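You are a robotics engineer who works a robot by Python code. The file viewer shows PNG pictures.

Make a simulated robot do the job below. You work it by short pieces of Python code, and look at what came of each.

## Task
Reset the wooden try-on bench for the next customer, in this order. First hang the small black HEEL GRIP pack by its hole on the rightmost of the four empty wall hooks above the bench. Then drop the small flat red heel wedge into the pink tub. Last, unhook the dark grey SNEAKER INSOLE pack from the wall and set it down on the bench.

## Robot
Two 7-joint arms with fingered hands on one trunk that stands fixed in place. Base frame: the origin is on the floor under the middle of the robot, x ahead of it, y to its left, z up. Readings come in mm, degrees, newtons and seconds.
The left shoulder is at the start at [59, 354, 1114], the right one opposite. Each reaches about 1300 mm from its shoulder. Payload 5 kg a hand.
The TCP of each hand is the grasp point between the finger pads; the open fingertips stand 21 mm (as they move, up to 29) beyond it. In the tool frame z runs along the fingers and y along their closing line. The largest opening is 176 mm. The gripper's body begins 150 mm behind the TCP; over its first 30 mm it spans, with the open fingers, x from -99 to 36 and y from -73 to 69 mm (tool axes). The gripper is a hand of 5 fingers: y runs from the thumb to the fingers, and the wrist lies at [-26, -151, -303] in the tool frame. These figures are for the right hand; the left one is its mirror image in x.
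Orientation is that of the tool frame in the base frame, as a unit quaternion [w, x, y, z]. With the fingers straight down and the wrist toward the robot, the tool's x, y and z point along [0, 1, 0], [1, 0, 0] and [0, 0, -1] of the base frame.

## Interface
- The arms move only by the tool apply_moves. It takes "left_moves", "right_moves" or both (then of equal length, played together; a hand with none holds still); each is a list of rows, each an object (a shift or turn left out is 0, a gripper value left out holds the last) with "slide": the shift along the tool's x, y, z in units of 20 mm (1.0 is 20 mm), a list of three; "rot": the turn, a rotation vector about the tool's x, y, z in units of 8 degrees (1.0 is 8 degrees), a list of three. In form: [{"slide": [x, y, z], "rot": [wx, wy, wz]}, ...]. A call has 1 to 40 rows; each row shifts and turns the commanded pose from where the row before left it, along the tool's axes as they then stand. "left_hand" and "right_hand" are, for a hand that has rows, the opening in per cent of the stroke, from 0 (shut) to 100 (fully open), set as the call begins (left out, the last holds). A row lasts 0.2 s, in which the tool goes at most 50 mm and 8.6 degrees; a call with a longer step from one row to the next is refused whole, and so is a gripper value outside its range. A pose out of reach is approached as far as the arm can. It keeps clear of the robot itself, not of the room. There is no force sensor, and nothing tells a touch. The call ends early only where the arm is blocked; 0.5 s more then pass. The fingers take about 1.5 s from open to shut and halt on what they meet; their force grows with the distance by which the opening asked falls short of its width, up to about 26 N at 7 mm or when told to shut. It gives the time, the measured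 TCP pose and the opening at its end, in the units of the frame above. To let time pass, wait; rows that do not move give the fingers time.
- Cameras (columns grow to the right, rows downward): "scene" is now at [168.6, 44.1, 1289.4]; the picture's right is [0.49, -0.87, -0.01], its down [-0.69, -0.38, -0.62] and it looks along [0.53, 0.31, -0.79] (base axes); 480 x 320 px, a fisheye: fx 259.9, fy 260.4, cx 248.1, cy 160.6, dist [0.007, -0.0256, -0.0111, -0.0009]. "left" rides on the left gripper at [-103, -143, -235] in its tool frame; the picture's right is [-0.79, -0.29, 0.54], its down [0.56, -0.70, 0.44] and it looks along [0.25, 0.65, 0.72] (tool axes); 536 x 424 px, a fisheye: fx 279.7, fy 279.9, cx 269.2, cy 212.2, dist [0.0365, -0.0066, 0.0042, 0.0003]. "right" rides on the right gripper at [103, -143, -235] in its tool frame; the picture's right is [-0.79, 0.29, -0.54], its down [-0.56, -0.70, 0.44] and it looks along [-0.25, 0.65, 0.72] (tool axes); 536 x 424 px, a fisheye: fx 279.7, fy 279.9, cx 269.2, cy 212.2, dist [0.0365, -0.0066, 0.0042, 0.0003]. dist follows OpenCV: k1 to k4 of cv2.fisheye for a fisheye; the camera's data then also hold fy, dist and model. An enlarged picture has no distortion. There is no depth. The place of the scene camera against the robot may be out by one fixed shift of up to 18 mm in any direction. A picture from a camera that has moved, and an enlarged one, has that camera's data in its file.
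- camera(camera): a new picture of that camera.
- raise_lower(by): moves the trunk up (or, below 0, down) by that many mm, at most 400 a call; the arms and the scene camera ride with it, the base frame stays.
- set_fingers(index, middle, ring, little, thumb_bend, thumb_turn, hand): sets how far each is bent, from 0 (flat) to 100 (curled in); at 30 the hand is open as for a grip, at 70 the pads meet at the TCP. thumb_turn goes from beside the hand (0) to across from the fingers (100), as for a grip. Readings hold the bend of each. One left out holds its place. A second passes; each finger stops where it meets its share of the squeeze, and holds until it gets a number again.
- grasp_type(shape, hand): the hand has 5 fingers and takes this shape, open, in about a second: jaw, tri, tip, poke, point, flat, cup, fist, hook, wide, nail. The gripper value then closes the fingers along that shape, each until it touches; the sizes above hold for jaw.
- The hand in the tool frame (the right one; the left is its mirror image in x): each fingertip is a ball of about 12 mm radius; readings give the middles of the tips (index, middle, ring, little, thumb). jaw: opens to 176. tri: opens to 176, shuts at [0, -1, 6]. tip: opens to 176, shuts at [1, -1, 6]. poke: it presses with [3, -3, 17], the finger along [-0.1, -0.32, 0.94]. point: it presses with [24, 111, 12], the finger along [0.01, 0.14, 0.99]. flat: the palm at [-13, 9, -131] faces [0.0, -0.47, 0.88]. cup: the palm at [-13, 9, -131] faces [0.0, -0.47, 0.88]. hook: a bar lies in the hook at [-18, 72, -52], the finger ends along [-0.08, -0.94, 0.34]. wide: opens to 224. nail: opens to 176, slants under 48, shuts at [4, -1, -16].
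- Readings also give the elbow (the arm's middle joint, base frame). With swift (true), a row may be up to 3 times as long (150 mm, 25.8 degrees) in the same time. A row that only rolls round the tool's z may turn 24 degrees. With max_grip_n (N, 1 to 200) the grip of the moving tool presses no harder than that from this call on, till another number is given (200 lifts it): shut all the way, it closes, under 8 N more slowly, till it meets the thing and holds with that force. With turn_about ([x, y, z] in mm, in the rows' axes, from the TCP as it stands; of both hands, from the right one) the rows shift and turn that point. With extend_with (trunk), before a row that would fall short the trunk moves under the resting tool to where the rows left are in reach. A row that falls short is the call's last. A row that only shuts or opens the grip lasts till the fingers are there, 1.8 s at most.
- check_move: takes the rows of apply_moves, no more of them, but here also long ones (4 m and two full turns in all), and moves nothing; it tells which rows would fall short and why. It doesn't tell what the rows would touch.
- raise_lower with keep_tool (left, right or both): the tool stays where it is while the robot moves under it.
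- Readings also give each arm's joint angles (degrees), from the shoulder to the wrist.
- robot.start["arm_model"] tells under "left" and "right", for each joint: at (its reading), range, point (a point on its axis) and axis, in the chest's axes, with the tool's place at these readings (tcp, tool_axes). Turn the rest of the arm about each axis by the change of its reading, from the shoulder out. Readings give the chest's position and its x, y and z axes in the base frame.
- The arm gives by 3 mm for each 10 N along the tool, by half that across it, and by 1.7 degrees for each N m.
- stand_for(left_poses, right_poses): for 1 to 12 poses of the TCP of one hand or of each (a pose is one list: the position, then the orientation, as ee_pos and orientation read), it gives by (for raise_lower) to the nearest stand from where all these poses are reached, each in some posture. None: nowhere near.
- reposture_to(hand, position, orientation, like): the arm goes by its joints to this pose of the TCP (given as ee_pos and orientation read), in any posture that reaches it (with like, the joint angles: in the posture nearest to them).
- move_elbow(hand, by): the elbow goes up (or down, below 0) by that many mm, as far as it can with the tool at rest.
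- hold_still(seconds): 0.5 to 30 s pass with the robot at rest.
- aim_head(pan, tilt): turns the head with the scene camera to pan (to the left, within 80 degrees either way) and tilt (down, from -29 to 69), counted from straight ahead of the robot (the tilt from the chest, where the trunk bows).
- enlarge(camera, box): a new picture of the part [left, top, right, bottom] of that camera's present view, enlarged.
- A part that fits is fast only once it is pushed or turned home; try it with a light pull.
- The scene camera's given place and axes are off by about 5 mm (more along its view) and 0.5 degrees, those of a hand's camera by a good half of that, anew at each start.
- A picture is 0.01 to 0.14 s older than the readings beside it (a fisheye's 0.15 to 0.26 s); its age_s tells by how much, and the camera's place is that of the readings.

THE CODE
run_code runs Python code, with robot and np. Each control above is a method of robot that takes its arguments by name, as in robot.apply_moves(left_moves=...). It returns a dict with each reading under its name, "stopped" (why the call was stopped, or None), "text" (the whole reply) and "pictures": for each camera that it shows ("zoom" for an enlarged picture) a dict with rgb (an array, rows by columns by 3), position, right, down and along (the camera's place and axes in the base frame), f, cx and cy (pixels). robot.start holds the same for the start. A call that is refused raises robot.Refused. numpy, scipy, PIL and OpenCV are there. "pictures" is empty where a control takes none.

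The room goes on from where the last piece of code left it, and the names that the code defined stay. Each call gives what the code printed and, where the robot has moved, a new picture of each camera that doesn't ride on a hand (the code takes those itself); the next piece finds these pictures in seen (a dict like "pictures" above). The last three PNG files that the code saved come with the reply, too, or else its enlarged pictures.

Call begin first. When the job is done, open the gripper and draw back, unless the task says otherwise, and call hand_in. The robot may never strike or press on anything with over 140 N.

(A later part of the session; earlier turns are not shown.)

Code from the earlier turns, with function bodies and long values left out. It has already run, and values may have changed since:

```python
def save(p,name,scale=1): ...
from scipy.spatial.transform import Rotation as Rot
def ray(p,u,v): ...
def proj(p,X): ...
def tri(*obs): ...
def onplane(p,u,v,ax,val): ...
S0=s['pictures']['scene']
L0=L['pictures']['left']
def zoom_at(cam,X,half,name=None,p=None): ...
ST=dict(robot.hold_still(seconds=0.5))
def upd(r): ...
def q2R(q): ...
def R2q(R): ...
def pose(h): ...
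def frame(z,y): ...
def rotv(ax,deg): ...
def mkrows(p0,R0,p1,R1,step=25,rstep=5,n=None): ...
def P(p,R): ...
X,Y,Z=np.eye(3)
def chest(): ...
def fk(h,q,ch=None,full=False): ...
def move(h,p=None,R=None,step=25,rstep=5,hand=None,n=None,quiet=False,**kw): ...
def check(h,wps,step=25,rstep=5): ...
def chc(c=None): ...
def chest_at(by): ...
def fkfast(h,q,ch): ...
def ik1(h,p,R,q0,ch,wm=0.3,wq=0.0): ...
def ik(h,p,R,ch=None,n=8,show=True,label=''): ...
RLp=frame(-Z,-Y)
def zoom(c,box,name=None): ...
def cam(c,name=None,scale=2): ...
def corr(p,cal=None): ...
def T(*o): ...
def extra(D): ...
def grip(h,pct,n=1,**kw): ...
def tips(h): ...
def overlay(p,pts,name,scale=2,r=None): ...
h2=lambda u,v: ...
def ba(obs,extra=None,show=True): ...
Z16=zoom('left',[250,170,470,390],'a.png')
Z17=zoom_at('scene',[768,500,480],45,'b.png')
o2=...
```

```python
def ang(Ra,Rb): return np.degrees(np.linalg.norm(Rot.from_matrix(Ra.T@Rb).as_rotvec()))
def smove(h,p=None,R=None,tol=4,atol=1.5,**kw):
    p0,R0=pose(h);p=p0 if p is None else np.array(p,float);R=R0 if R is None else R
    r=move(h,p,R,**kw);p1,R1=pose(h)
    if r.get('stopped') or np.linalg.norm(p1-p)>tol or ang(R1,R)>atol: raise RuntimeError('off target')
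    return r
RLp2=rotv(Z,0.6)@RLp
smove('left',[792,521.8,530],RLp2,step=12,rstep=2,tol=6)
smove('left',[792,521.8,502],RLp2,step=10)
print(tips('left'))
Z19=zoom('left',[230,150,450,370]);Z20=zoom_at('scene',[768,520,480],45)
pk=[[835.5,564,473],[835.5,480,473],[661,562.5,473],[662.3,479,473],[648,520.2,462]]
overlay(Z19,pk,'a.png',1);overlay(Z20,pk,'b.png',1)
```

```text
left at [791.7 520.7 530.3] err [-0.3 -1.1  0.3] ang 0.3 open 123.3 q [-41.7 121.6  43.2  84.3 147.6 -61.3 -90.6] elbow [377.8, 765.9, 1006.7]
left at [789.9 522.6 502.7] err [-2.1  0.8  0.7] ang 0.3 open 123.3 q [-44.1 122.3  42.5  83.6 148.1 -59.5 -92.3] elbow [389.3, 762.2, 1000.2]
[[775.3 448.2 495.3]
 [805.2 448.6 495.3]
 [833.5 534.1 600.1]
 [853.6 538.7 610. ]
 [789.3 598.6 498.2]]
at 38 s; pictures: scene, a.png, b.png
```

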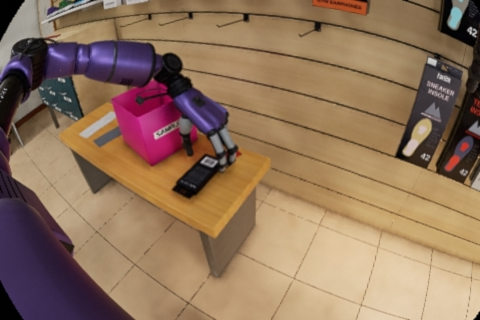

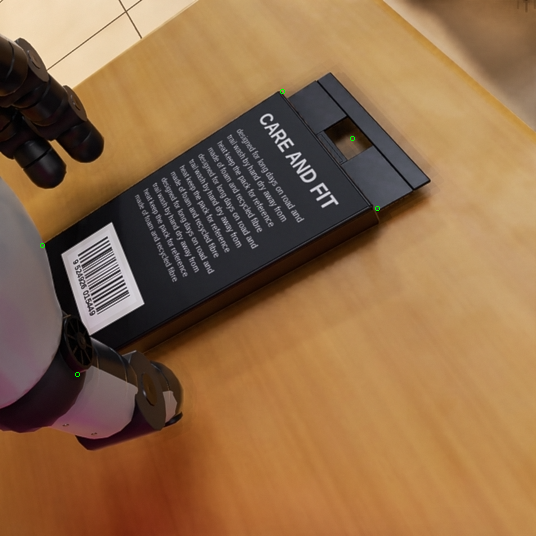

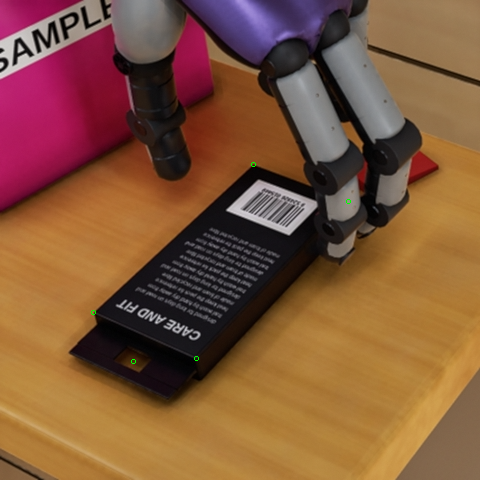

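```python
smove('left',[792,521.8,486],RLp2,step=8)
smove('left',[792,521.8,477],RLp2,step=8)
smove('left',[792,521.8,471],RLp2,step=8,tol=3)
print(tips('left'))
Z19=zoom('left',[230,150,450,370]);Z20=zoom_at('scene',[768,520,480],45)
overlay(Z19,pk,'a.png',1);overlay(Z20,pk,'b.png',1)
```

```text
left at [792.8 522.7 485. ] err [ 0.8  0.9 -1. ] ang 0.3 open 123.3 q [-46.1 122.9  43.   82.6 148.5 -58.8 -93.3] elbow [394.3, 762.5, 988.4]
left at [790.5 521.7 479. ] err [-1.5 -0.1  2. ] ang 0.2 open 123.3 q [-46.9 122.6  43.3  82.8 148.7 -58.2 -94. ] elbow [393.3, 762.5, 986.5]
left at [793.7 520.3 470.1] err [ 1.7 -1.5 -0.9] ang 0.7 open 123.3 q [-47.9 123.   43.7  82.2 148.8 -57.9 -95. ] elbow [400.8, 760.9, 982.8]
[[778.4 446.  463.1]
 [808.9 446.  464.9]
 [836.2 532.2 567.9]
 [856.3 536.7 578. ]
 [793.8 595.3 465.2]]
at 41 s; pictures: scene, a.png, b.png
```

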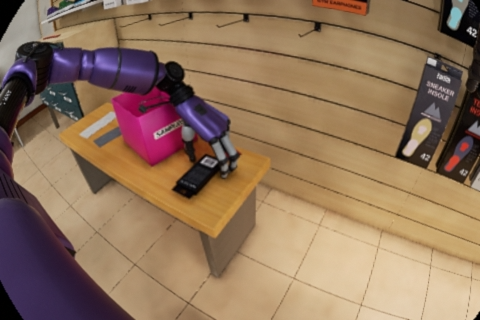

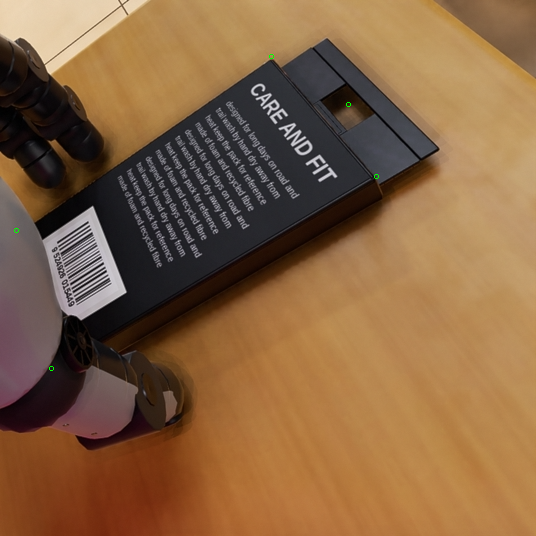

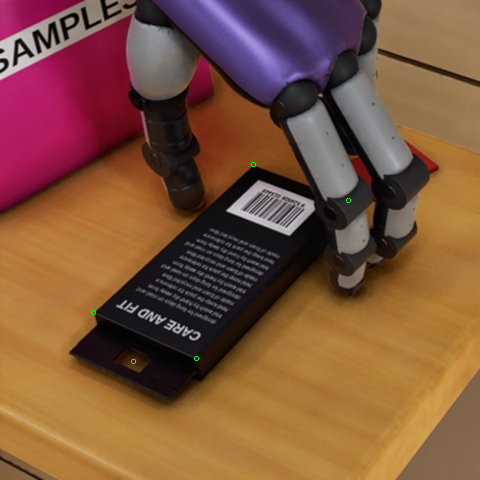

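```python
grip('left',0,max_grip_n=12)
upd(robot.hold_still(seconds=0.6));print(pose('left')[0],ST['left_opening'],tips('left'))
Z19=zoom('left',[230,150,450,370]);Z20=zoom_at('scene',[768,520,480],45)
overlay(Z19,pk,'a.png',1);overlay(Z20,pk,'b.png',1)
```

```text
left open 107.3 [[-14.4, 63.4, 7.4], [14.3, 65.0, 7.8], [43.3, -11.4, -97.5], [63.5, -15.8, -107.5], [1.3, -69.5, 5.1]] [47.0, 46.0, 95.0, 96.0, 45.0, 99.0]
[795.2 519.5 471.1] 92.6 [[780.1 462.  464. ]
 [810.4 464.2 464.1]
 [837.9 531.2 568.8]
 [858.  535.6 578.9]
 [794.9 582.6 466.4]]
at 42 s; pictures: scene, a.png, b.png
```

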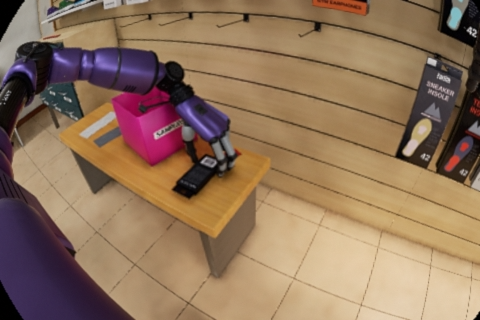

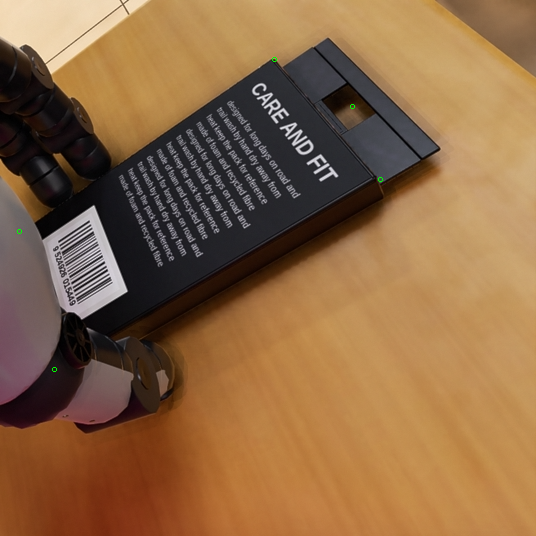

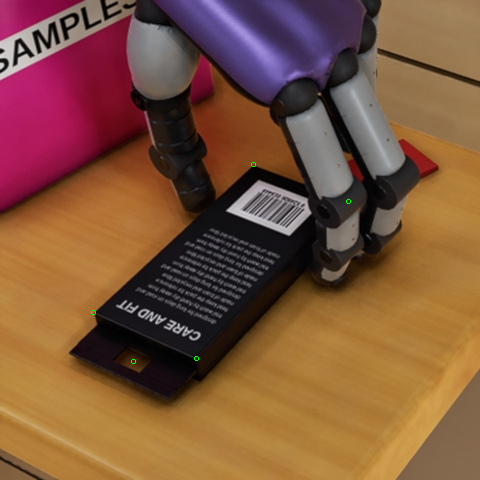

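```python
for i in range(3):
    upd(robot.hold_still(seconds=0.8));print(pose('left')[0],ST['left_opening'],ST['left_fingertips'],ST['left_bend'])
print(tips('left'))
Z19=zoom('left',[230,150,450,370]);Z20=zoom_at('scene',[768,520,480],45)
overlay(Z19,pk,'a.png',1);overlay(Z20,pk,'b.png',1)
```

```text
[795.3 519.8 471. ] 80.9 [[-15.2, 49.0, 6.6], [15.0, 50.7, 7.3], [43.3, -11.4, -97.5], [63.5, -15.8, -107.5], [0.0, -60.9, 4.9]] [53.0, 53.0, 95.0, 96.0, 49.0, 100.0]
[794.3 519.4 470.8] 77.3 [[-15.5, 47.8, 6.3], [15.3, 47.4, 6.5], [42.2, -12.2, -107.3], [63.1, -12.3, -118.1], [0.5, -57.4, 5.4]] [53.0, 54.0, 99.0, 100.0, 52.0, 100.0]
[794.3 519.4 470.8] 77.6 [[-15.5, 47.8, 6.3], [15.3, 47.4, 6.5], [42.9, -8.6, -114.1], [64.7, -10.0, -122.6], [0.5, -57.4, 5.4]] [54.0, 54.0, 100.0, 100.0, 52.0, 100.0]
[[778.9 471.6 464.5]
 [809.7 472.  464.5]
 [836.5 528.3 585.1]
 [858.2 529.8 593.8]
 [794.7 576.8 465.3]]
at 45 s; pictures: scene, a.png, b.png
```

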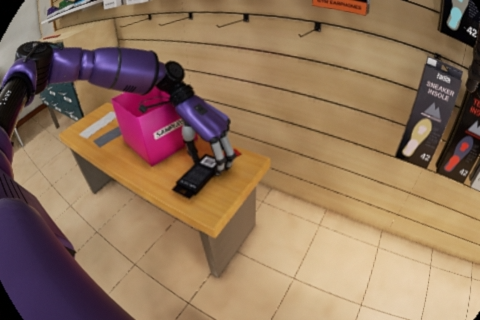

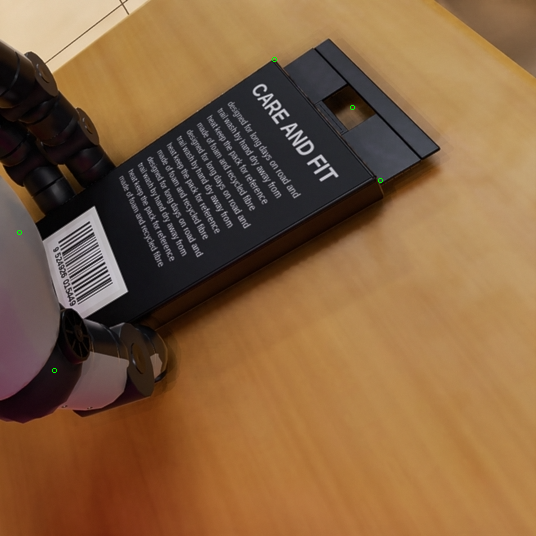

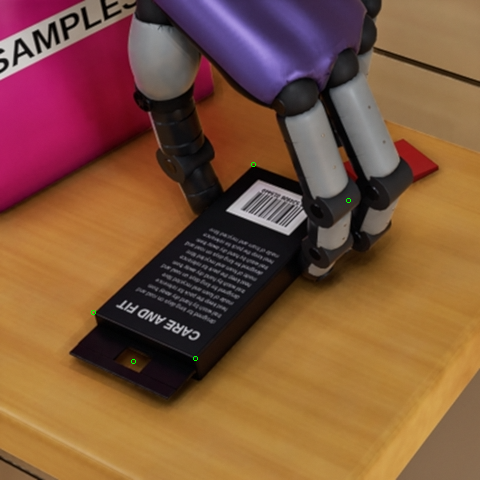

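```python
def rel(h,d,step=10,**kw):
    p,R=pose(h);return move(h,p+np.array(d,float),R,step=step,**kw)
pG,RG=pose('left')
rel('left',[0,0,24],step=6)
rel('left',[0,-40,50],step=10)
print(ST['left_fingertips'])
Z21=zoom('left',[230,150,450,370],'a.png');Z22=zoom_at('scene',[748,480,530],50,'b.png')
```

```text
left at [794.5 521.5 491.9] err [ 0.2  2.1 -2.9] ang 0.3 open 77.0 q [-45.8 122.4  43.6  83.  148.  -59.  -93.5] elbow [392.2, 762.8, 993.7]
left at [792.6 481.8 542.2] err [-1.9  0.3  0.3] ang 0.0 open 76.9 q [-41.  123.5  43.3  87.3 147.3 -58.6 -87.6] elbow [388.8, 755.4, 1021.6]
[[-15.6, 48.1, 6.6], [15.3, 47.4, 6.5], [43.5, -7.4, -114.1], [64.7, -10.0, -122.6], [0.5, -57.4, 5.4]]
at 48 s; pictures: scene, a.png, b.png
```

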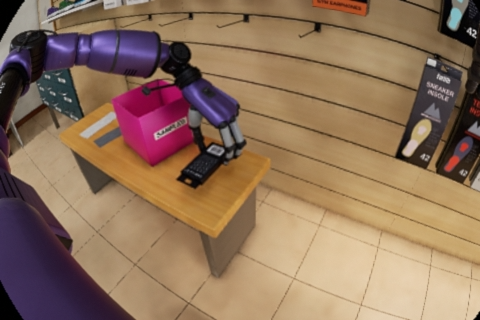

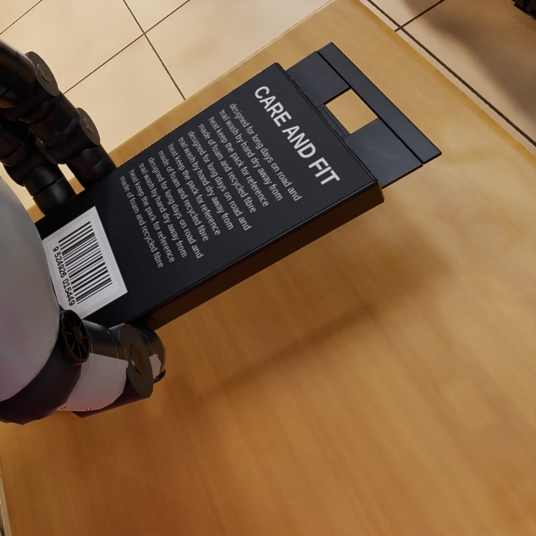

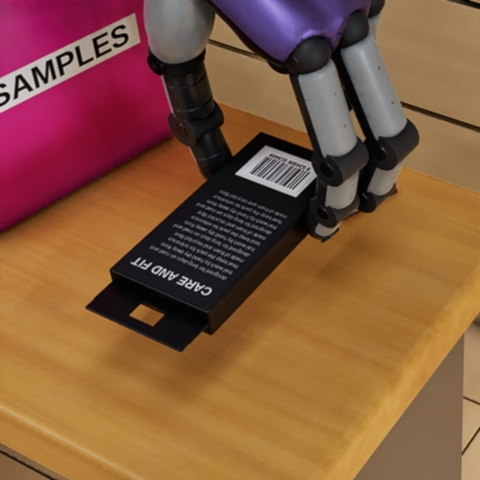

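```python
def interp(p0,R0,p1,R1,n):
    rv=Rot.from_matrix(R0.T@R1).as_rotvec()
    return [(np.array(p0)+(np.array(p1)-np.array(p0))*i/n,R0@Rot.from_rotvec(rv*i/n).as_matrix()) for i in range(1,n+1)]
def follow(h,q,wps,ch=None,n=8,every=2):
    ch=ch or chc();q=np.array(q,float);p0,R0,_=fkfast(h,q,ch)
    for p1,R1 in wps:
        for i,(p,R) in enumerate(interp(p0,R0,np.array(p1,float),R1,n)):
            q,e,mg,pts=ik1(h,p,R,q,ch,wm=0.1,wq=0.03)
            if (i+1)%every==0: print(np.round(p).astype(int),'q',np.round(q).astype(int),'e %.0f mg %.0f'%(e,mg),'elb',np.round(pts[3]).astype(int),'wr',np.round(pts[5]).astype(int))
        p0,R0=p1,R1
    return q
RLh=rotv(X,-45)@RLp;RRh=RLh@np.diag([1,-1,-1]);CL=np.array([750,430,700.])
RRk=frame(X,Y)
print('left');follow('left',ST['left_joint angles'],[([770,450,700],RLp),(CL,RLh)],n=4)
print('right back from hang')
CR=CL+RLh@[-75,-5,15]
qpre=follow('right',[104,-3,-86,74,-7,-39,-3],[([850,298,830],RRk),(CR-RRh[:,2]*130,RRh)],n=12)
ik('right',CR-RRh[:,2]*130,RRh,n=12)
```

```text
left
[780 465 624] q [-37 121  48  90 143 -64 -80] e 0 mg 21 elb [ 380  766 1034] wr [804 616 927]
[770 450 700] q [-34 121  53  92 142 -69 -73] e 0 mg 22 elb [ 368  768 1049] wr [ 796  601 1003]
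[760 440 700] q [-47 113  63  87 159 -71 -87] e 0 mg 5 elb [339 801 976] wr [786 695 922]
[750 430 700] q [-66 108  84  88 164 -73 -90] e 87 mg 0 elb [313 817 912] wr [764 726 874]
right back from hang
[1023  301  823] q [104  -2 -86  80  -7 -44  -3] e 0 mg 21 elb [ 615 -301  837] wr [722 148 850]
[988 301 825] q [103  -1 -86  85  -7 -48  -4] e 0 mg 22 elb [ 615 -308  834] wr [687 148 851]
[954 300 826] q [103  -1 -87  90  -7 -53  -4] e 0 mg 22 elb [ 615 -312  830] wr [652 148 853]
[919 299 827] q [103   0 -87  94  -7 -57  -5] e 0 mg 23 elb [ 614 -314  827] wr [617 148 854]
[885 299 829] q [102  -1 -87  99  -7 -61  -5] e 0 mg 22 elb [ 614 -313  824] wr [582 147 855]
[850 298 830] q [102  -1 -87 102  -8 -66  -6] e 0 mg 22 elb [ 613 -309  820] wr [547 147 856]
[821 304 791] q [ 99   2 -96 104 -24 -60  -7] e 0 mg 25 elb [ 608 -333  791] wr [536 122 761]
[792 309 751] q [  97    4 -103  103  -42  -54   -7] e 0 mg 27 elb [ 601 -354  766] wr [540  95 675]
[762 315 712] q [  95    6 -109   99  -60  -49   -5] e 0 mg 29 elb [ 595 -370  748] wr [558  67 603]
[733 320 673] q [  94    6 -114   94  -78  -45   -1] e 0 mg 29 elb [ 593 -377  741] wr [585  42 547]
[704 326 633] q [  95    6 -118   88  -94  -43    2] e 0 mg 29 elb [ 594 -374  744] wr [617  23 508]
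[675 331 594] q [  96    5 -122   83 -109  -42    3] e 0 mg 25 elb [ 597 -365  751] wr [649  10 487]
 right 
   q [  89    8 -112   83 -122  -34    9] margin 31 elbow [ 575 -392  701] wrist [649  10 487]
   q [  56    8  -66   83  -43   29 -101] margin 31 elbow [ 412 -386  505] wrist [649  10 486]
   q [ 46   1 -51  83 113 -39  91] margin 24 elbow [ 346 -338  464] wrist [649  10 487]
at 48 s; pictures: none, as the robot has not moved
```

```python
ch=chc()
qL0=np.array(ST['left_joint angles']);qR0=np.array([95,6,-109,99,-60,-49,-5.])
res=[]
for yaw in(-20,0,20,40):
  for a in(15,30,45):
    for pit in(-20,0,20):
      C=np.array([740,420,740.])
      RL=rotv(Z,yaw)@rotv(X,-a)@RLp@rotv(Y,pit);RR=RL@np.diag([1,-1,-1])
      qL,eL,mL,pL=ik1('left',C,RL,qL0,ch,wm=0.5,wq=0.01)
      qR,eR,mR,pR=ik1('right',C+RL@[-75,-5,15],RR,qR0,ch,wm=0.5,wq=0.01)
      if eL<4 and eR<4: res.append((min(mL,mR),yaw,a,pit,qL,qR,pL,pR))
res.sort(key=lambda r:-r[0])
for m,yaw,a,pit,qL,qR,pL,pR in res[:14]: print('%.0f'%m,yaw,a,pit,np.round(qL).astype(int),np.round(qR).astype(int),'Lw',pL[5].astype(int),'Rw',pR[5].astype(int),'Re',pR[3].astype(int))
check('left',[([770,450,700],RLp),(CL,RLh)])
```

```text
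20 0 45 20 [ 42  46  11 102 122 -80 -67] [ 106   -3 -119   71 -132  -46   24] Lw [661 733 840] Rw [753  81 607] Re [ 613 -297  833]
16 40 15 -20 [-37 104  61 103 143 -53 -37] [  92   -7 -112   62 -131  -69   57] Lw [698 668 967] Rw [718 128 522] Re [ 579 -260  729]
12 20 15 -20 [-47 113  69  89 152 -71 -56] [  85   -5 -104   74 -119  -52   29] Lw [786 667 967] Rw [620 153 522] Re [ 556 -278  674]
11 0 15 0 [-43 113  68  94 148 -71 -75] [  80  -12 -104   58 -125  -59   12] Lw [766 643 993] Rw [638 196 470] Re [ 524 -214  647]
9 0 15 -20 [-52 124  72  77 155 -89 -69] [  73   -9  -94   76 -107  -45   -2] Lw [868 636 967] Rw [536 210 522] Re [ 496 -243  598]
9 40 45 0 [ 23  53  18 120 108 -51 -38] [ 104  -14 -125   40 -147  -83   61] Lw [554 682 847] Rw [872 103 618] Re [ 590 -203  817]
9 20 30 0 [-41  99  63 105 155 -50 -73] [  96   -7 -115   61 -133  -62   37] Lw [668 693 926] Rw [742 117 537] Re [ 588 -259  756]
8 20 45 20 [ 25  48  20 119 110 -58 -55] [ 103  -15 -125   40 -147  -79   46] Lw [558 688 840] Rw [868 106 607] Re [ 588 -199  810]
8 -20 15 0 [-48 122  71  82 152 -88 -90] [  72  -15  -96   60 -116  -53  -15] Lw [841 621 993] Rw [568 244 470] Re [ 477 -189  599]
8 20 15 0 [-34 105  60 106 139 -54 -55] [  85  -15 -110   46 -135  -75   38] Lw [688 639 993] Rw [721 175 470] Re [ 537 -191  683]
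7 -20 15 20 [ -43  109   68   97  151  -70 -100] [  80  -16 -104   48 -128  -60   -6] Lw [741 655 984] Rw [675 201 456] Re [ 515 -185  650]
6 40 30 -20 [-43  98  62 104 158 -47 -58] [ 102   -4 -117   68 -133  -61   57] Lw [665 707 903] Rw [749  91 584] Re [ 606 -290  802]
5 0 30 20 [-42  98  63 106 159 -52 -95] [  94   -9 -115   56 -134  -60   19] Lw [661 697 918] Rw [753 127 524] Re [ 580 -240  743]
5 -20 15 -20 [ -53  134   70   66  155 -105  -82] [ 65 -18 -90  69 -97 -51 -28] Lw [934 579 967] Rw [477 293 522] Re [ 437 -164  571]
17 left hand would fall short: row 16, 17 (row 16: joint 1, 5 at its end (1 is at the shoulder); short by 2.0 mm and 6.0 degrees; another posture of the arm reaches the last pose; with extend_with the robot looks for a place from which the rows are in reach)
left fingertips at the last pose, as now bent (base frame): [[736.0, 391.0, 730.0], [767.0, 391.0, 730.0], [796.0, 515.0, 776.0], [817.0, 524.0, 780.0], [751.0, 466.0, 657.0]]
at 48 s; pictures: scene
```

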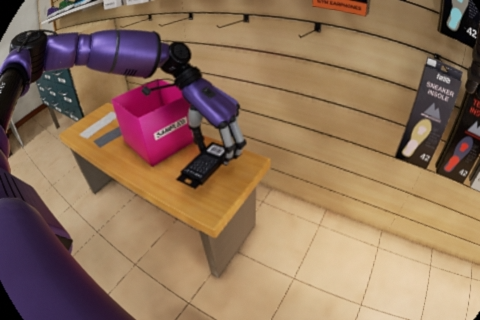

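```python
RLh=rotv(Z,10)@rotv(X,-20)@RLp;RRh=RLh@np.diag([1,-1,-1]);CL=np.array([750,420,800.])
check('left',[([770,450,700],RLp),(CL,RLh)])
follow('left',ST['left_joint angles'],[([770,450,700],RLp),(CL,RLh)],n=4)
CR=CL+RLh@[-75,-5,15];PRE=CR-RRh[:,2]*70+[0,-130,0]
print(CR,PRE,RRh)
qpre=follow('right',[104,-3,-86,74,-7,-39,-3],[([850,298,830],RRk),(PRE,RRh),(CR-RRh[:,2]*70,RRh),(CR,RRh)],n=8)
print('from now');follow('right',ST['right_joint angles'],[([800,50,880],frame(X,Y)),(PRE,RRh)],n=12)
check('right',[([800,50,880],frame(X,Y)),(PRE,RRh)],step=50,rstep=8.5)
```

```text
12 every row is in reach
left fingertips at the last pose, as now bent (base frame): [[744.0, 370.0, 811.0], [775.0, 376.0, 811.0], [787.0, 472.0, 905.0], [807.0, 482.0, 913.0], [743.0, 471.0, 777.0]]
[780 465 624] q [-37 121  48  90 143 -64 -80] e 0 mg 21 elb [ 380  766 1034] wr [804 616 927]
[770 450 700] q [-34 121  53  92 142 -69 -73] e 0 mg 22 elb [ 368  768 1049] wr [ 796  601 1003]
[760 435 750] q [-35 115  59  93 146 -68 -70] e 0 mg 18 elb [ 332  795 1024] wr [ 767  637 1022]
[750 420 800] q [-36 109  65  96 151 -65 -67] e 0 mg 13 elb [297 815 998] wr [ 733  666 1033]
[676.2 406.6 784.2] [680.4 253.  718.4] [[ 1.  -0.2 -0.1]
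 [ 0.2  0.9  0.3]
 [ 0.  -0.3  0.9]]
[1006  301  824] q [104  -1 -86  82  -7 -46  -4] e 0 mg 22 elb [ 615 -305  835] wr [704 148 851]
[954 300 826] q [103  -1 -87  90  -7 -53  -4] e 0 mg 22 elb [ 615 -312  831] wr [652 148 853]
[902 299 828] q [102   0 -87  97  -7 -59  -5] e 0 mg 23 elb [ 614 -314  826] wr [600 148 854]
[850 298 830] q [102  -1 -87 102  -8 -66  -6] e 0 mg 22 elb [ 613 -309  821] wr [547 147 856]
[808 287 802] q [ 97   4 -99 105 -39 -61  -1] e 0 mg 27 elb [ 603 -349  770] wr [534 105 719]
[765 275 774] q [  95    6 -109   99  -71  -59    8] e 0 mg 29 elb [ 595 -373  748] wr [563  65 602]
[723 264 746] q [  95    6 -117   88  -97  -64   15] e 0 mg 29 elb [ 595 -372  748] wr [623  31 522]
[680 253 718] q [  96    4 -121   76 -118  -70   17] e 0 mg 26 elb [ 597 -357  752] wr [697   7 486]
[680 285 718] q [  94    2 -118   73 -121  -68   19] e 0 mg 25 elb [ 590 -335  734] wr [697  39 486]
[680 318 718] q [  92   -1 -115   69 -122  -66   20] e 0 mg 22 elb [ 583 -310  720] wr [697  72 486]
[680 350 718] q [  90   -5 -114   65 -124  -65   22] e 0 mg 18 elb [ 575 -281  710] wr [697 104 486]
[680 383 718] q [  89   -8 -112   60 -125  -64   24] e 0 mg 15 elb [ 564 -250  701] wr [697 137 486]
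[679 389 735] q [  89   -8 -110   62 -126  -62   24] e 0 mg 15 elb [ 567 -252  705] wr [696 143 502]
[678 395 751] q [  90   -8 -109   63 -126  -60   24] e 0 mg 15 elb [ 570 -253  711] wr [695 149 518]
[677 401 768] q [  91   -8 -108   64 -126  -59   24] e 0 mg 15 elb [ 572 -252  717] wr [694 155 535]
[676 407 784] q [  91   -8 -107   65 -125  -57   24] e 0 mg 15 elb [ 575 -252  724] wr [693 161 551]
from now
[ 673 -114  968] q [ 142   30  -76  122   78 -103   73] e 0 mg 12 elb [ 510 -569 1145] wr [ 467 -118 1237]
[698 -81 950] q [146  26 -84 127  67 -97  66] e 0 mg 17 elb [ 508 -540 1171] wr [ 443  -82 1173]
[724 -49 933] q [146  23 -92 132  51 -93  58] e 0 mg 12 elb [ 519 -514 1172] wr [ 430  -65 1102]
[749 -16 915] q [144  21 -99 135  34 -88  49] e 0 mg 9 elb [ 535 -499 1155] wr [ 434  -66 1029]
[775  17 898] q [ 140   21 -107  135   15  -81   38] e 0 mg 9 elb [ 550 -501 1126] wr [456 -79 962]
[800  50 880] q [ 137   23 -113  133   -2  -69   26] e 0 mg 11 elb [ 559 -520 1091] wr [ 497 -101  906]
[780  84 853] q [ 126   19 -118  131  -25  -75   20] e 0 mg 13 elb [ 595 -490 1008] wr [491 -88 805]
[760 118 826] q [ 117   17 -122  124  -47  -76   14] e 0 mg 20 elb [ 610 -468  929] wr [506 -74 710]
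[740 151 799] q [ 109   15 -123  114  -67  -73   11] e 0 mg 24 elb [ 611 -450  863] wr [538 -59 627]
[720 185 772] q [ 104   12 -124  103  -85  -70   12] e 0 mg 23 elb [ 608 -428  814] wr [584 -42 561]
[700 219 745] q [ 100    8 -123   90 -102  -69   14] e 0 mg 24 elb [ 604 -395  780] wr [639 -20 513]
[680 253 718] q [  97    3 -123   76 -117  -71   17] e 0 mg 24 elb [ 599 -353  759] wr [697   7 486]
27 every row is in reach
right fingertips at the last pose, as now bent (base frame): [[676.0, 350.0, 690.0], [646.0, 345.0, 691.0], [618.0, 338.0, 684.0], [594.0, 320.0, 655.0], [698.0, 161.0, 757.0]]
at 48 s; pictures: scene
```

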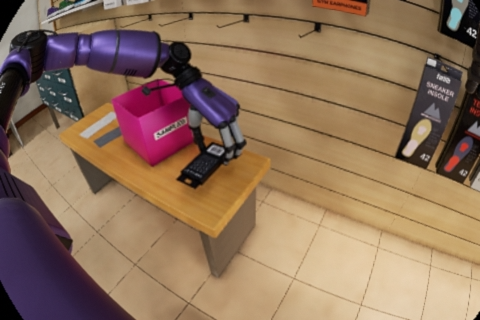

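```python
smove('left',[770,450,700],RLp,step=20,tol=7)
smove('left',CL,RLh,step=20,rstep=4,tol=7)
upd(robot.grasp_type(shape='tri',hand='right'))
smove('right',[800,50,880],frame(X,Y),step=25,rstep=6,tol=10,atol=3,hand=72)
upd(robot.hold_still(seconds=0.5))
R2=cam('right','r.png')
Z23=zoom('left',[230,150,450,370],'a.png')
```

```text
left at [772.3 448.6 702.7] err [ 2.3 -1.4  2.7] ang 0.2 open 76.8 q [-27.9 123.3  44.6  91.6 147.2 -66.8 -76.6] elbow [354.8, 757.3, 1084.5]
left at [750.2 421.4 798.3] err [ 0.2  1.4 -1.7] ang 0.4 open 76.8 q [-25.8 110.8  51.7  96.6 156.  -63.2 -70.8] elbow [279.0, 811.5, 1029.2]
right at [800.5  51.  878.8] err [ 0.5  1.  -1.2] ang 0.4 open 125.6 q [ 141.9   21.3 -116.8  133.2   -1.4  -69.2   31.4] elbow [534.4, -503.6, 1130.2]
at 59 s; pictures: scene, r.png, a.png
```

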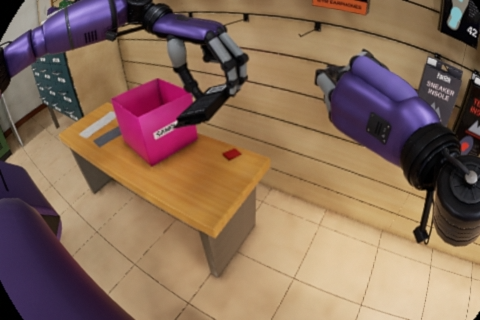

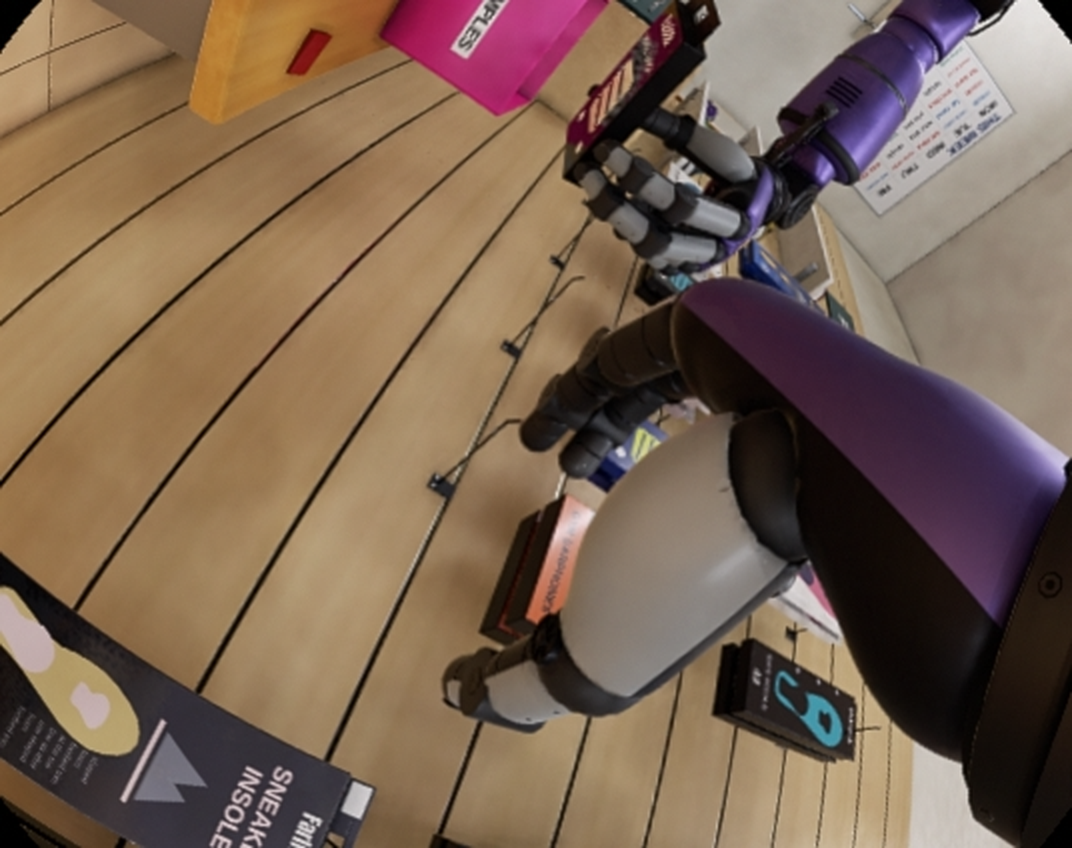

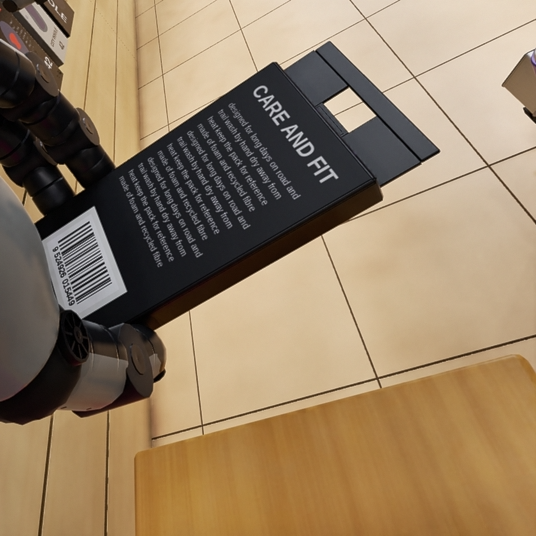

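```python
Z24=zoom('right',[200,190,280,270],'a.png')
Z25=zoom('right',[270,0,370,100],'b.png')
smove('right',PRE,RRh,step=20,rstep=5,tol=10,atol=3)
upd(robot.hold_still(seconds=0.5))
R3=cam('right','r.png')
```

```text
right at [681.  251.9 717.9] err [ 0.6 -1.1 -0.5] ang 0.6 open 125.6 q [  95.2    4.9 -118.9   76.7 -120.9  -68.5   18.6] elbow [587.8, -364.1, 748.7]
at 63 s; pictures: scene, a.png, b.png, r.png
```

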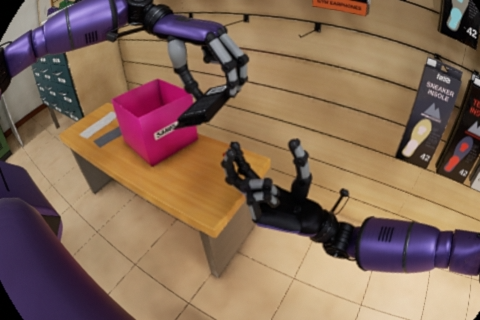

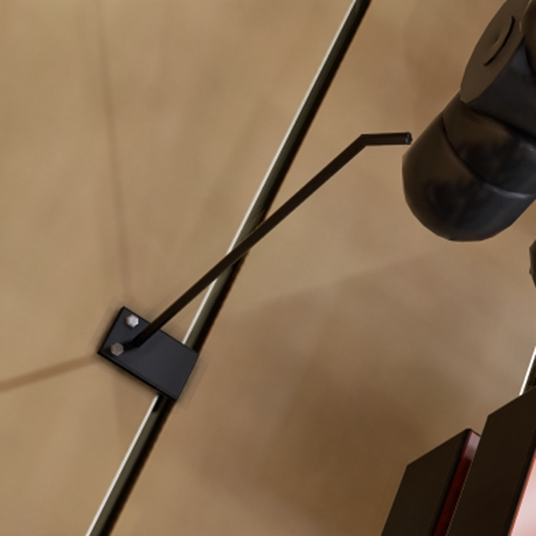

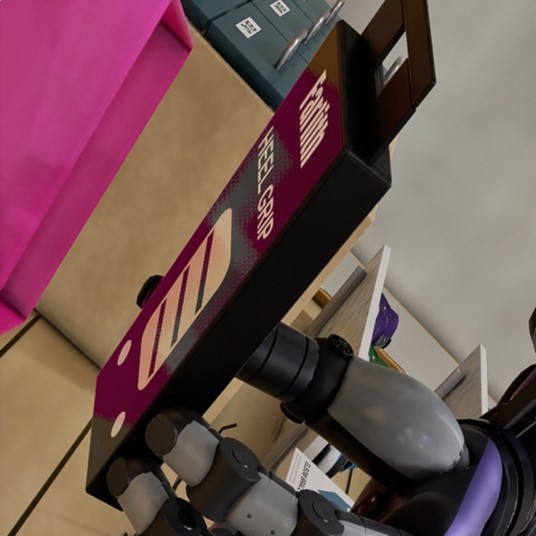

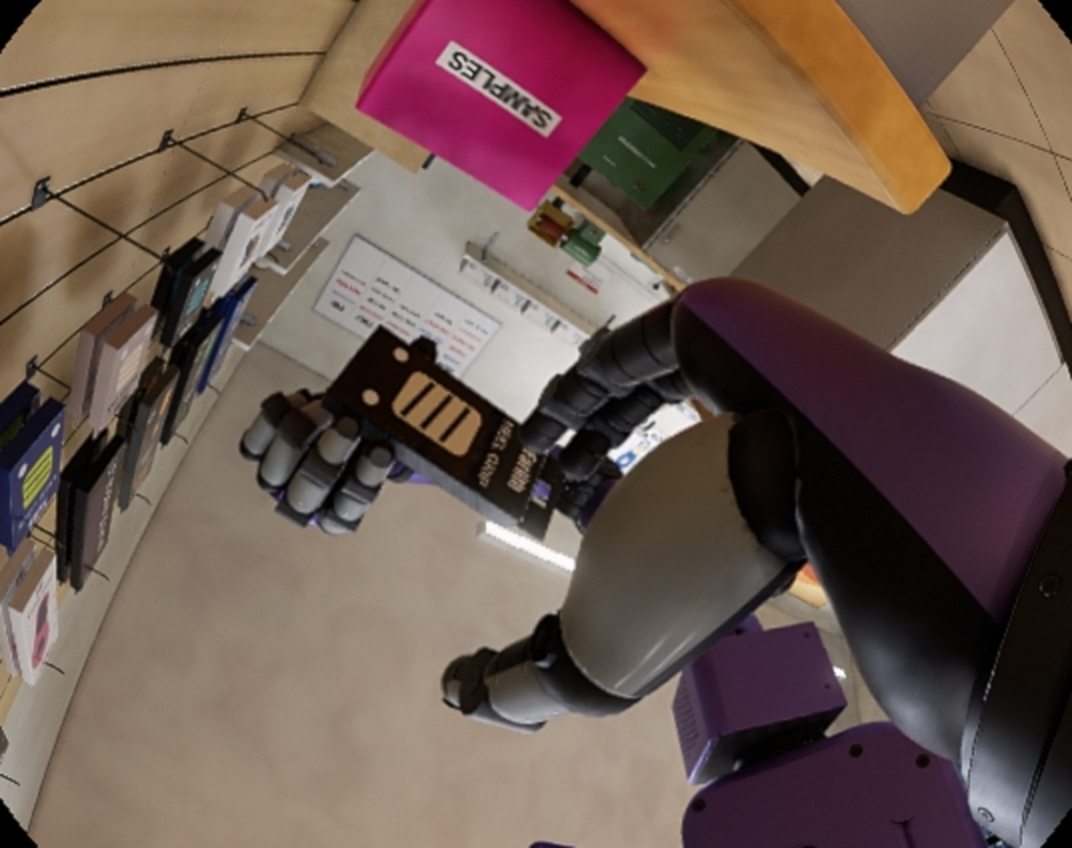

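```python
pL,RL=pose('left');RRh=RL@np.diag([1,-1,-1]);CR=pL+RL@[-75,-5,16]
smove('right',CR-RRh[:,2]*70,RRh,step=15,tol=6)
smove('right',CR-RRh[:,2]*35,RRh,step=10,tol=5)
upd(robot.hold_still(seconds=0.5))
pL,RL=pose('left')
packL=np.array([[41,-46,-2.5],[41,36,-2.5],[-132.5,-46,-1],[-132.5,36,-1],[41,-46,20],[41,36,20],[-132.5,-46,22],[-132.5,36,22],[-146,-5,11]])
pkw=[list(pL+RL@a) for a in packL]+[list(t)+[12] for t in tips('right')[[0,1,4]]]
print((tips('right')-pL)@RL)
Z26=zoom('left',[250,150,470,370]);overlay(Z26,pkw,'a.png')
Z27=zoom_at('scene',CR,55);overlay(Z27,pkw,'b.png')
Z28=zoom('right',[140,170,360,390]);overlay(Z28,pkw,'c.png')
```

```text
right at [678.7 387.5 714.9] err [-0.3  3.4 -0.3] ang 0.6 open 125.6 q [  82.3   -6.7 -101.2   60.  -139.4  -59.    28.6] elbow [535.4, -260.9, 662.1]
right at [677.  395.3 746.7] err [-0.  -0.6 -1.4] ang 0.4 open 125.6 q [  83.7   -5.9  -99.1   64.1 -138.8  -54.6   28.8] elbow [545.6, -268.0, 673.8]
[[ -59.6  -80.2   46.1]
 [ -89.9  -81.2   45.9]
 [-118.9    7.4  149.3]
 [-139.    10.1  160.2]
 [ -75.    72.8   47. ]]
at 68 s; pictures: scene, a.png, b.png, c.png
```

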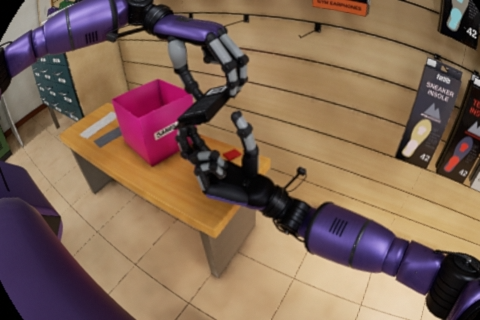

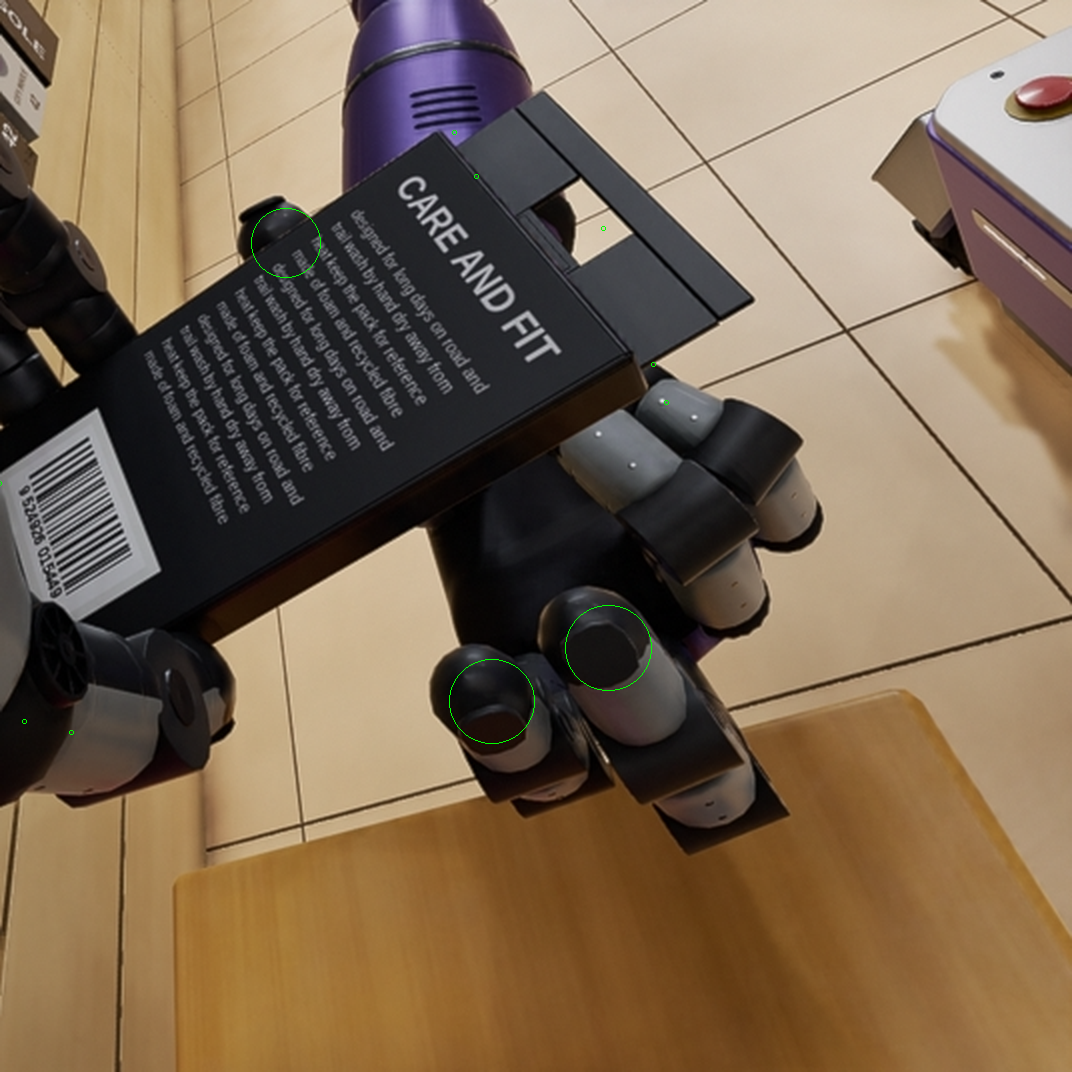

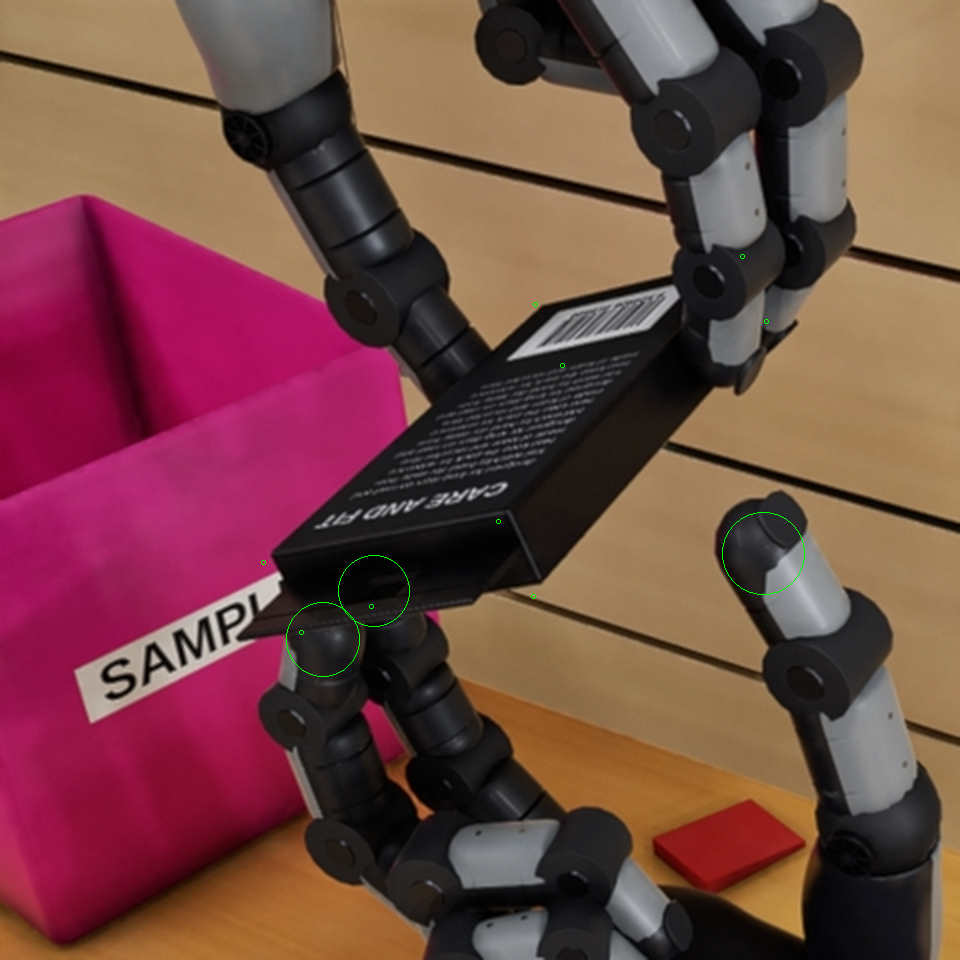

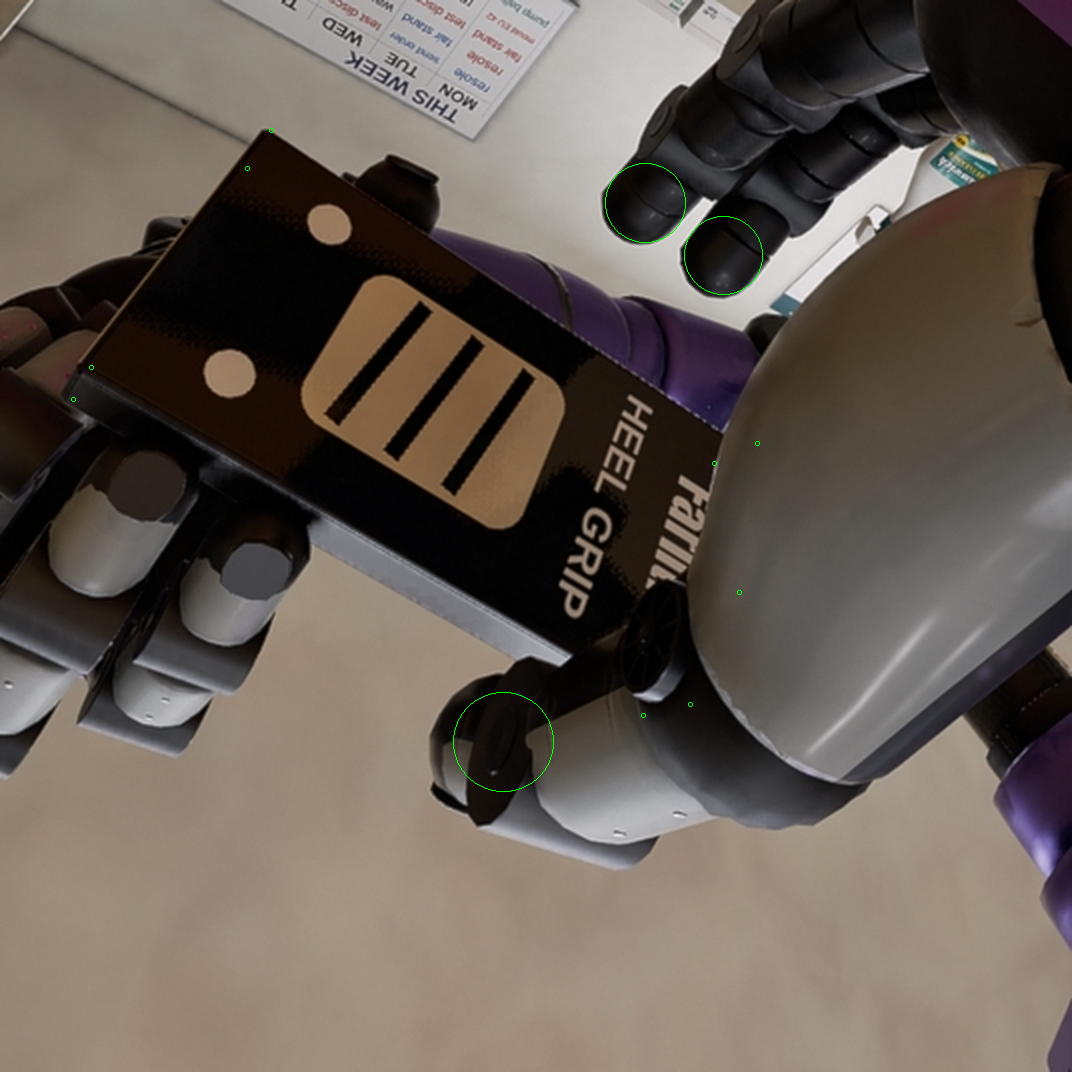

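```python
for a,b in(((440,131),(511,511)),((633,352),(272,553)),((648,392),(296,606)),((753,299),(238,638)),((539,90),(470,603))):
    Xp,e=T((Z26,*h2(*a)),(Z27,*h2(*b)));print((Xp-pL)@RL,e)
CR=pL+RL@[-75,-4,15]
smove('right',CR-RRh[:,2]*15,RRh,step=10,tol=4)
pR,RR=pose('right');rel('right',RRh[:,2]*15,step=8)
upd(robot.hold_still(seconds=0.5))
pL,RL=pose('left');print((tips('right')-pL)@RL,(pose('right')[0]-pL)@RL)
Z26=zoom('left',[250,150,470,370],'a.png')
Z27=zoom_at('scene',CR,45,'b.png')
Z28=zoom('right',[140,170,360,390],'c.png')
```

```text
[-129.6   38.7   -1.6] [0.3, 0.3]
[-131.   -42.3   -2.7] [0.3, 0.3]
[-130.1  -44.8   14.8] [0.2, 0.2]
[-158.7  -41.2    8.1] [0.6, 0.6]
[-157.9   37.8    8.3] [1.1, 1.1]
right at [674.9 402.4 769.9] err [-1.   0.3  1.7] ang 0.4 open 125.6 q [  84.9   -6.   -98.4   65.6 -138.2  -53.1   29.1] elbow [551.6, -264.4, 685.1]
right at [675.7 407.4 784.5] err [ 1.6 -0.1  0.5] ang 0.0 open 125.6 q [  85.8   -6.   -97.8   66.6 -137.6  -51.9   29.1] elbow [555.3, -266.1, 691.2]
[[ -60.   -78.7    6.5]
 [ -90.3  -79.4    6.3]
 [-118.3    9.5  109.7]
 [-138.3   12.4  120.7]
 [ -73.9   74.5    7.3]] [-74.7  -3.3  13. ]
at 70 s; pictures: scene, a.png, b.png, c.png
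```

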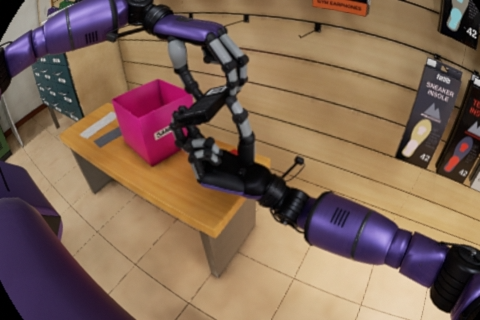

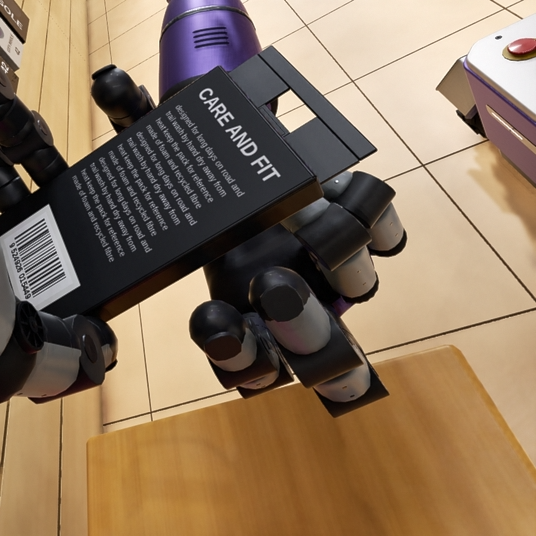

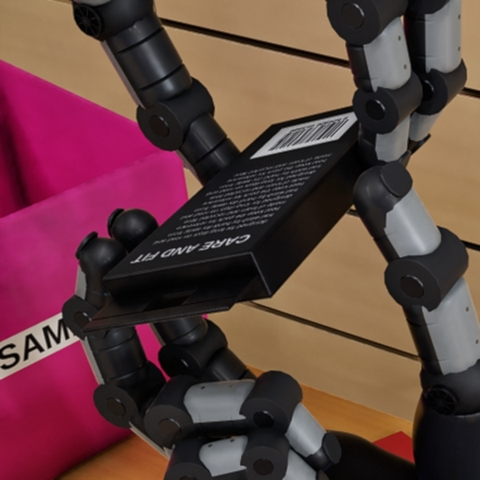

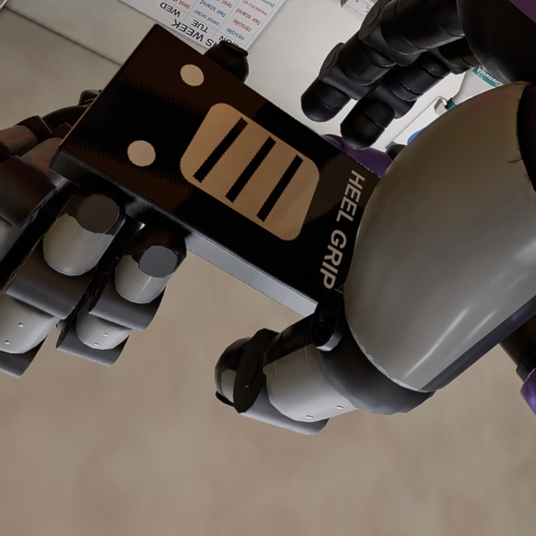

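```python
grip('right',53,max_grip_n=12)
upd(robot.hold_still(seconds=0.5))
grip('right',0,max_grip_n=12)
for i in range(3):
    upd(robot.hold_still(seconds=0.8));print(ST['right_opening'],ST['right_fingertips'],ST['left_opening'])
pL,RL=pose('left');print((tips('right')-pL)@RL)
Z26=zoom('left',[250,150,470,370],'a.png')
Z27=zoom_at('scene',CR,45,'b.png')
Z28=zoom('right',[140,170,360,390],'c.png')
```

```text
right open 92.6 [[15.8, 58.9, 6.7], [-17.1, 58.8, 6.8], [-43.3, -12.2, -96.9], [-63.1, -15.0, -109.6], [-0.2, -60.3, 5.1]] [49.0, 49.0, 95.0, 96.0, 49.0, 100.0]
right open 77.8 [[15.3, 52.0, 7.0], [-13.8, 51.7, 6.6], [-43.0, -10.7, -106.7], [-63.4, -12.8, -116.8], [0.3, -52.9, 5.0]] [52.0, 52.0, 99.0, 100.0, 52.0, 100.0]
77.8 [[15.3, 52.0, 7.0], [-13.8, 51.7, 6.6], [-43.9, -7.7, -114.7], [-64.4, -9.5, -123.2], [0.3, -52.9, 5.0]] 77.2
77.8 [[15.3, 52.0, 7.0], [-13.8, 51.7, 6.6], [-43.9, -7.7, -114.7], [-64.4, -9.5, -123.2], [0.7, -52.7, 5.2]] 77.2
77.8 [[15.3, 52.0, 7.0], [-13.8, 51.7, 6.6], [-43.9, -7.7, -114.7], [-64.4, -9.5, -123.2], [0.7, -52.7, 5.2]] 77.2
[[ -59.4  -56.3    6.7]
 [ -88.5  -56.     7.1]
 [-118.4    3.9  128.2]
 [-138.9    5.8  136.7]
 [ -74.    48.4    8. ]]
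at 76 s; pictures: scene, a.png, b.png, c.png
```

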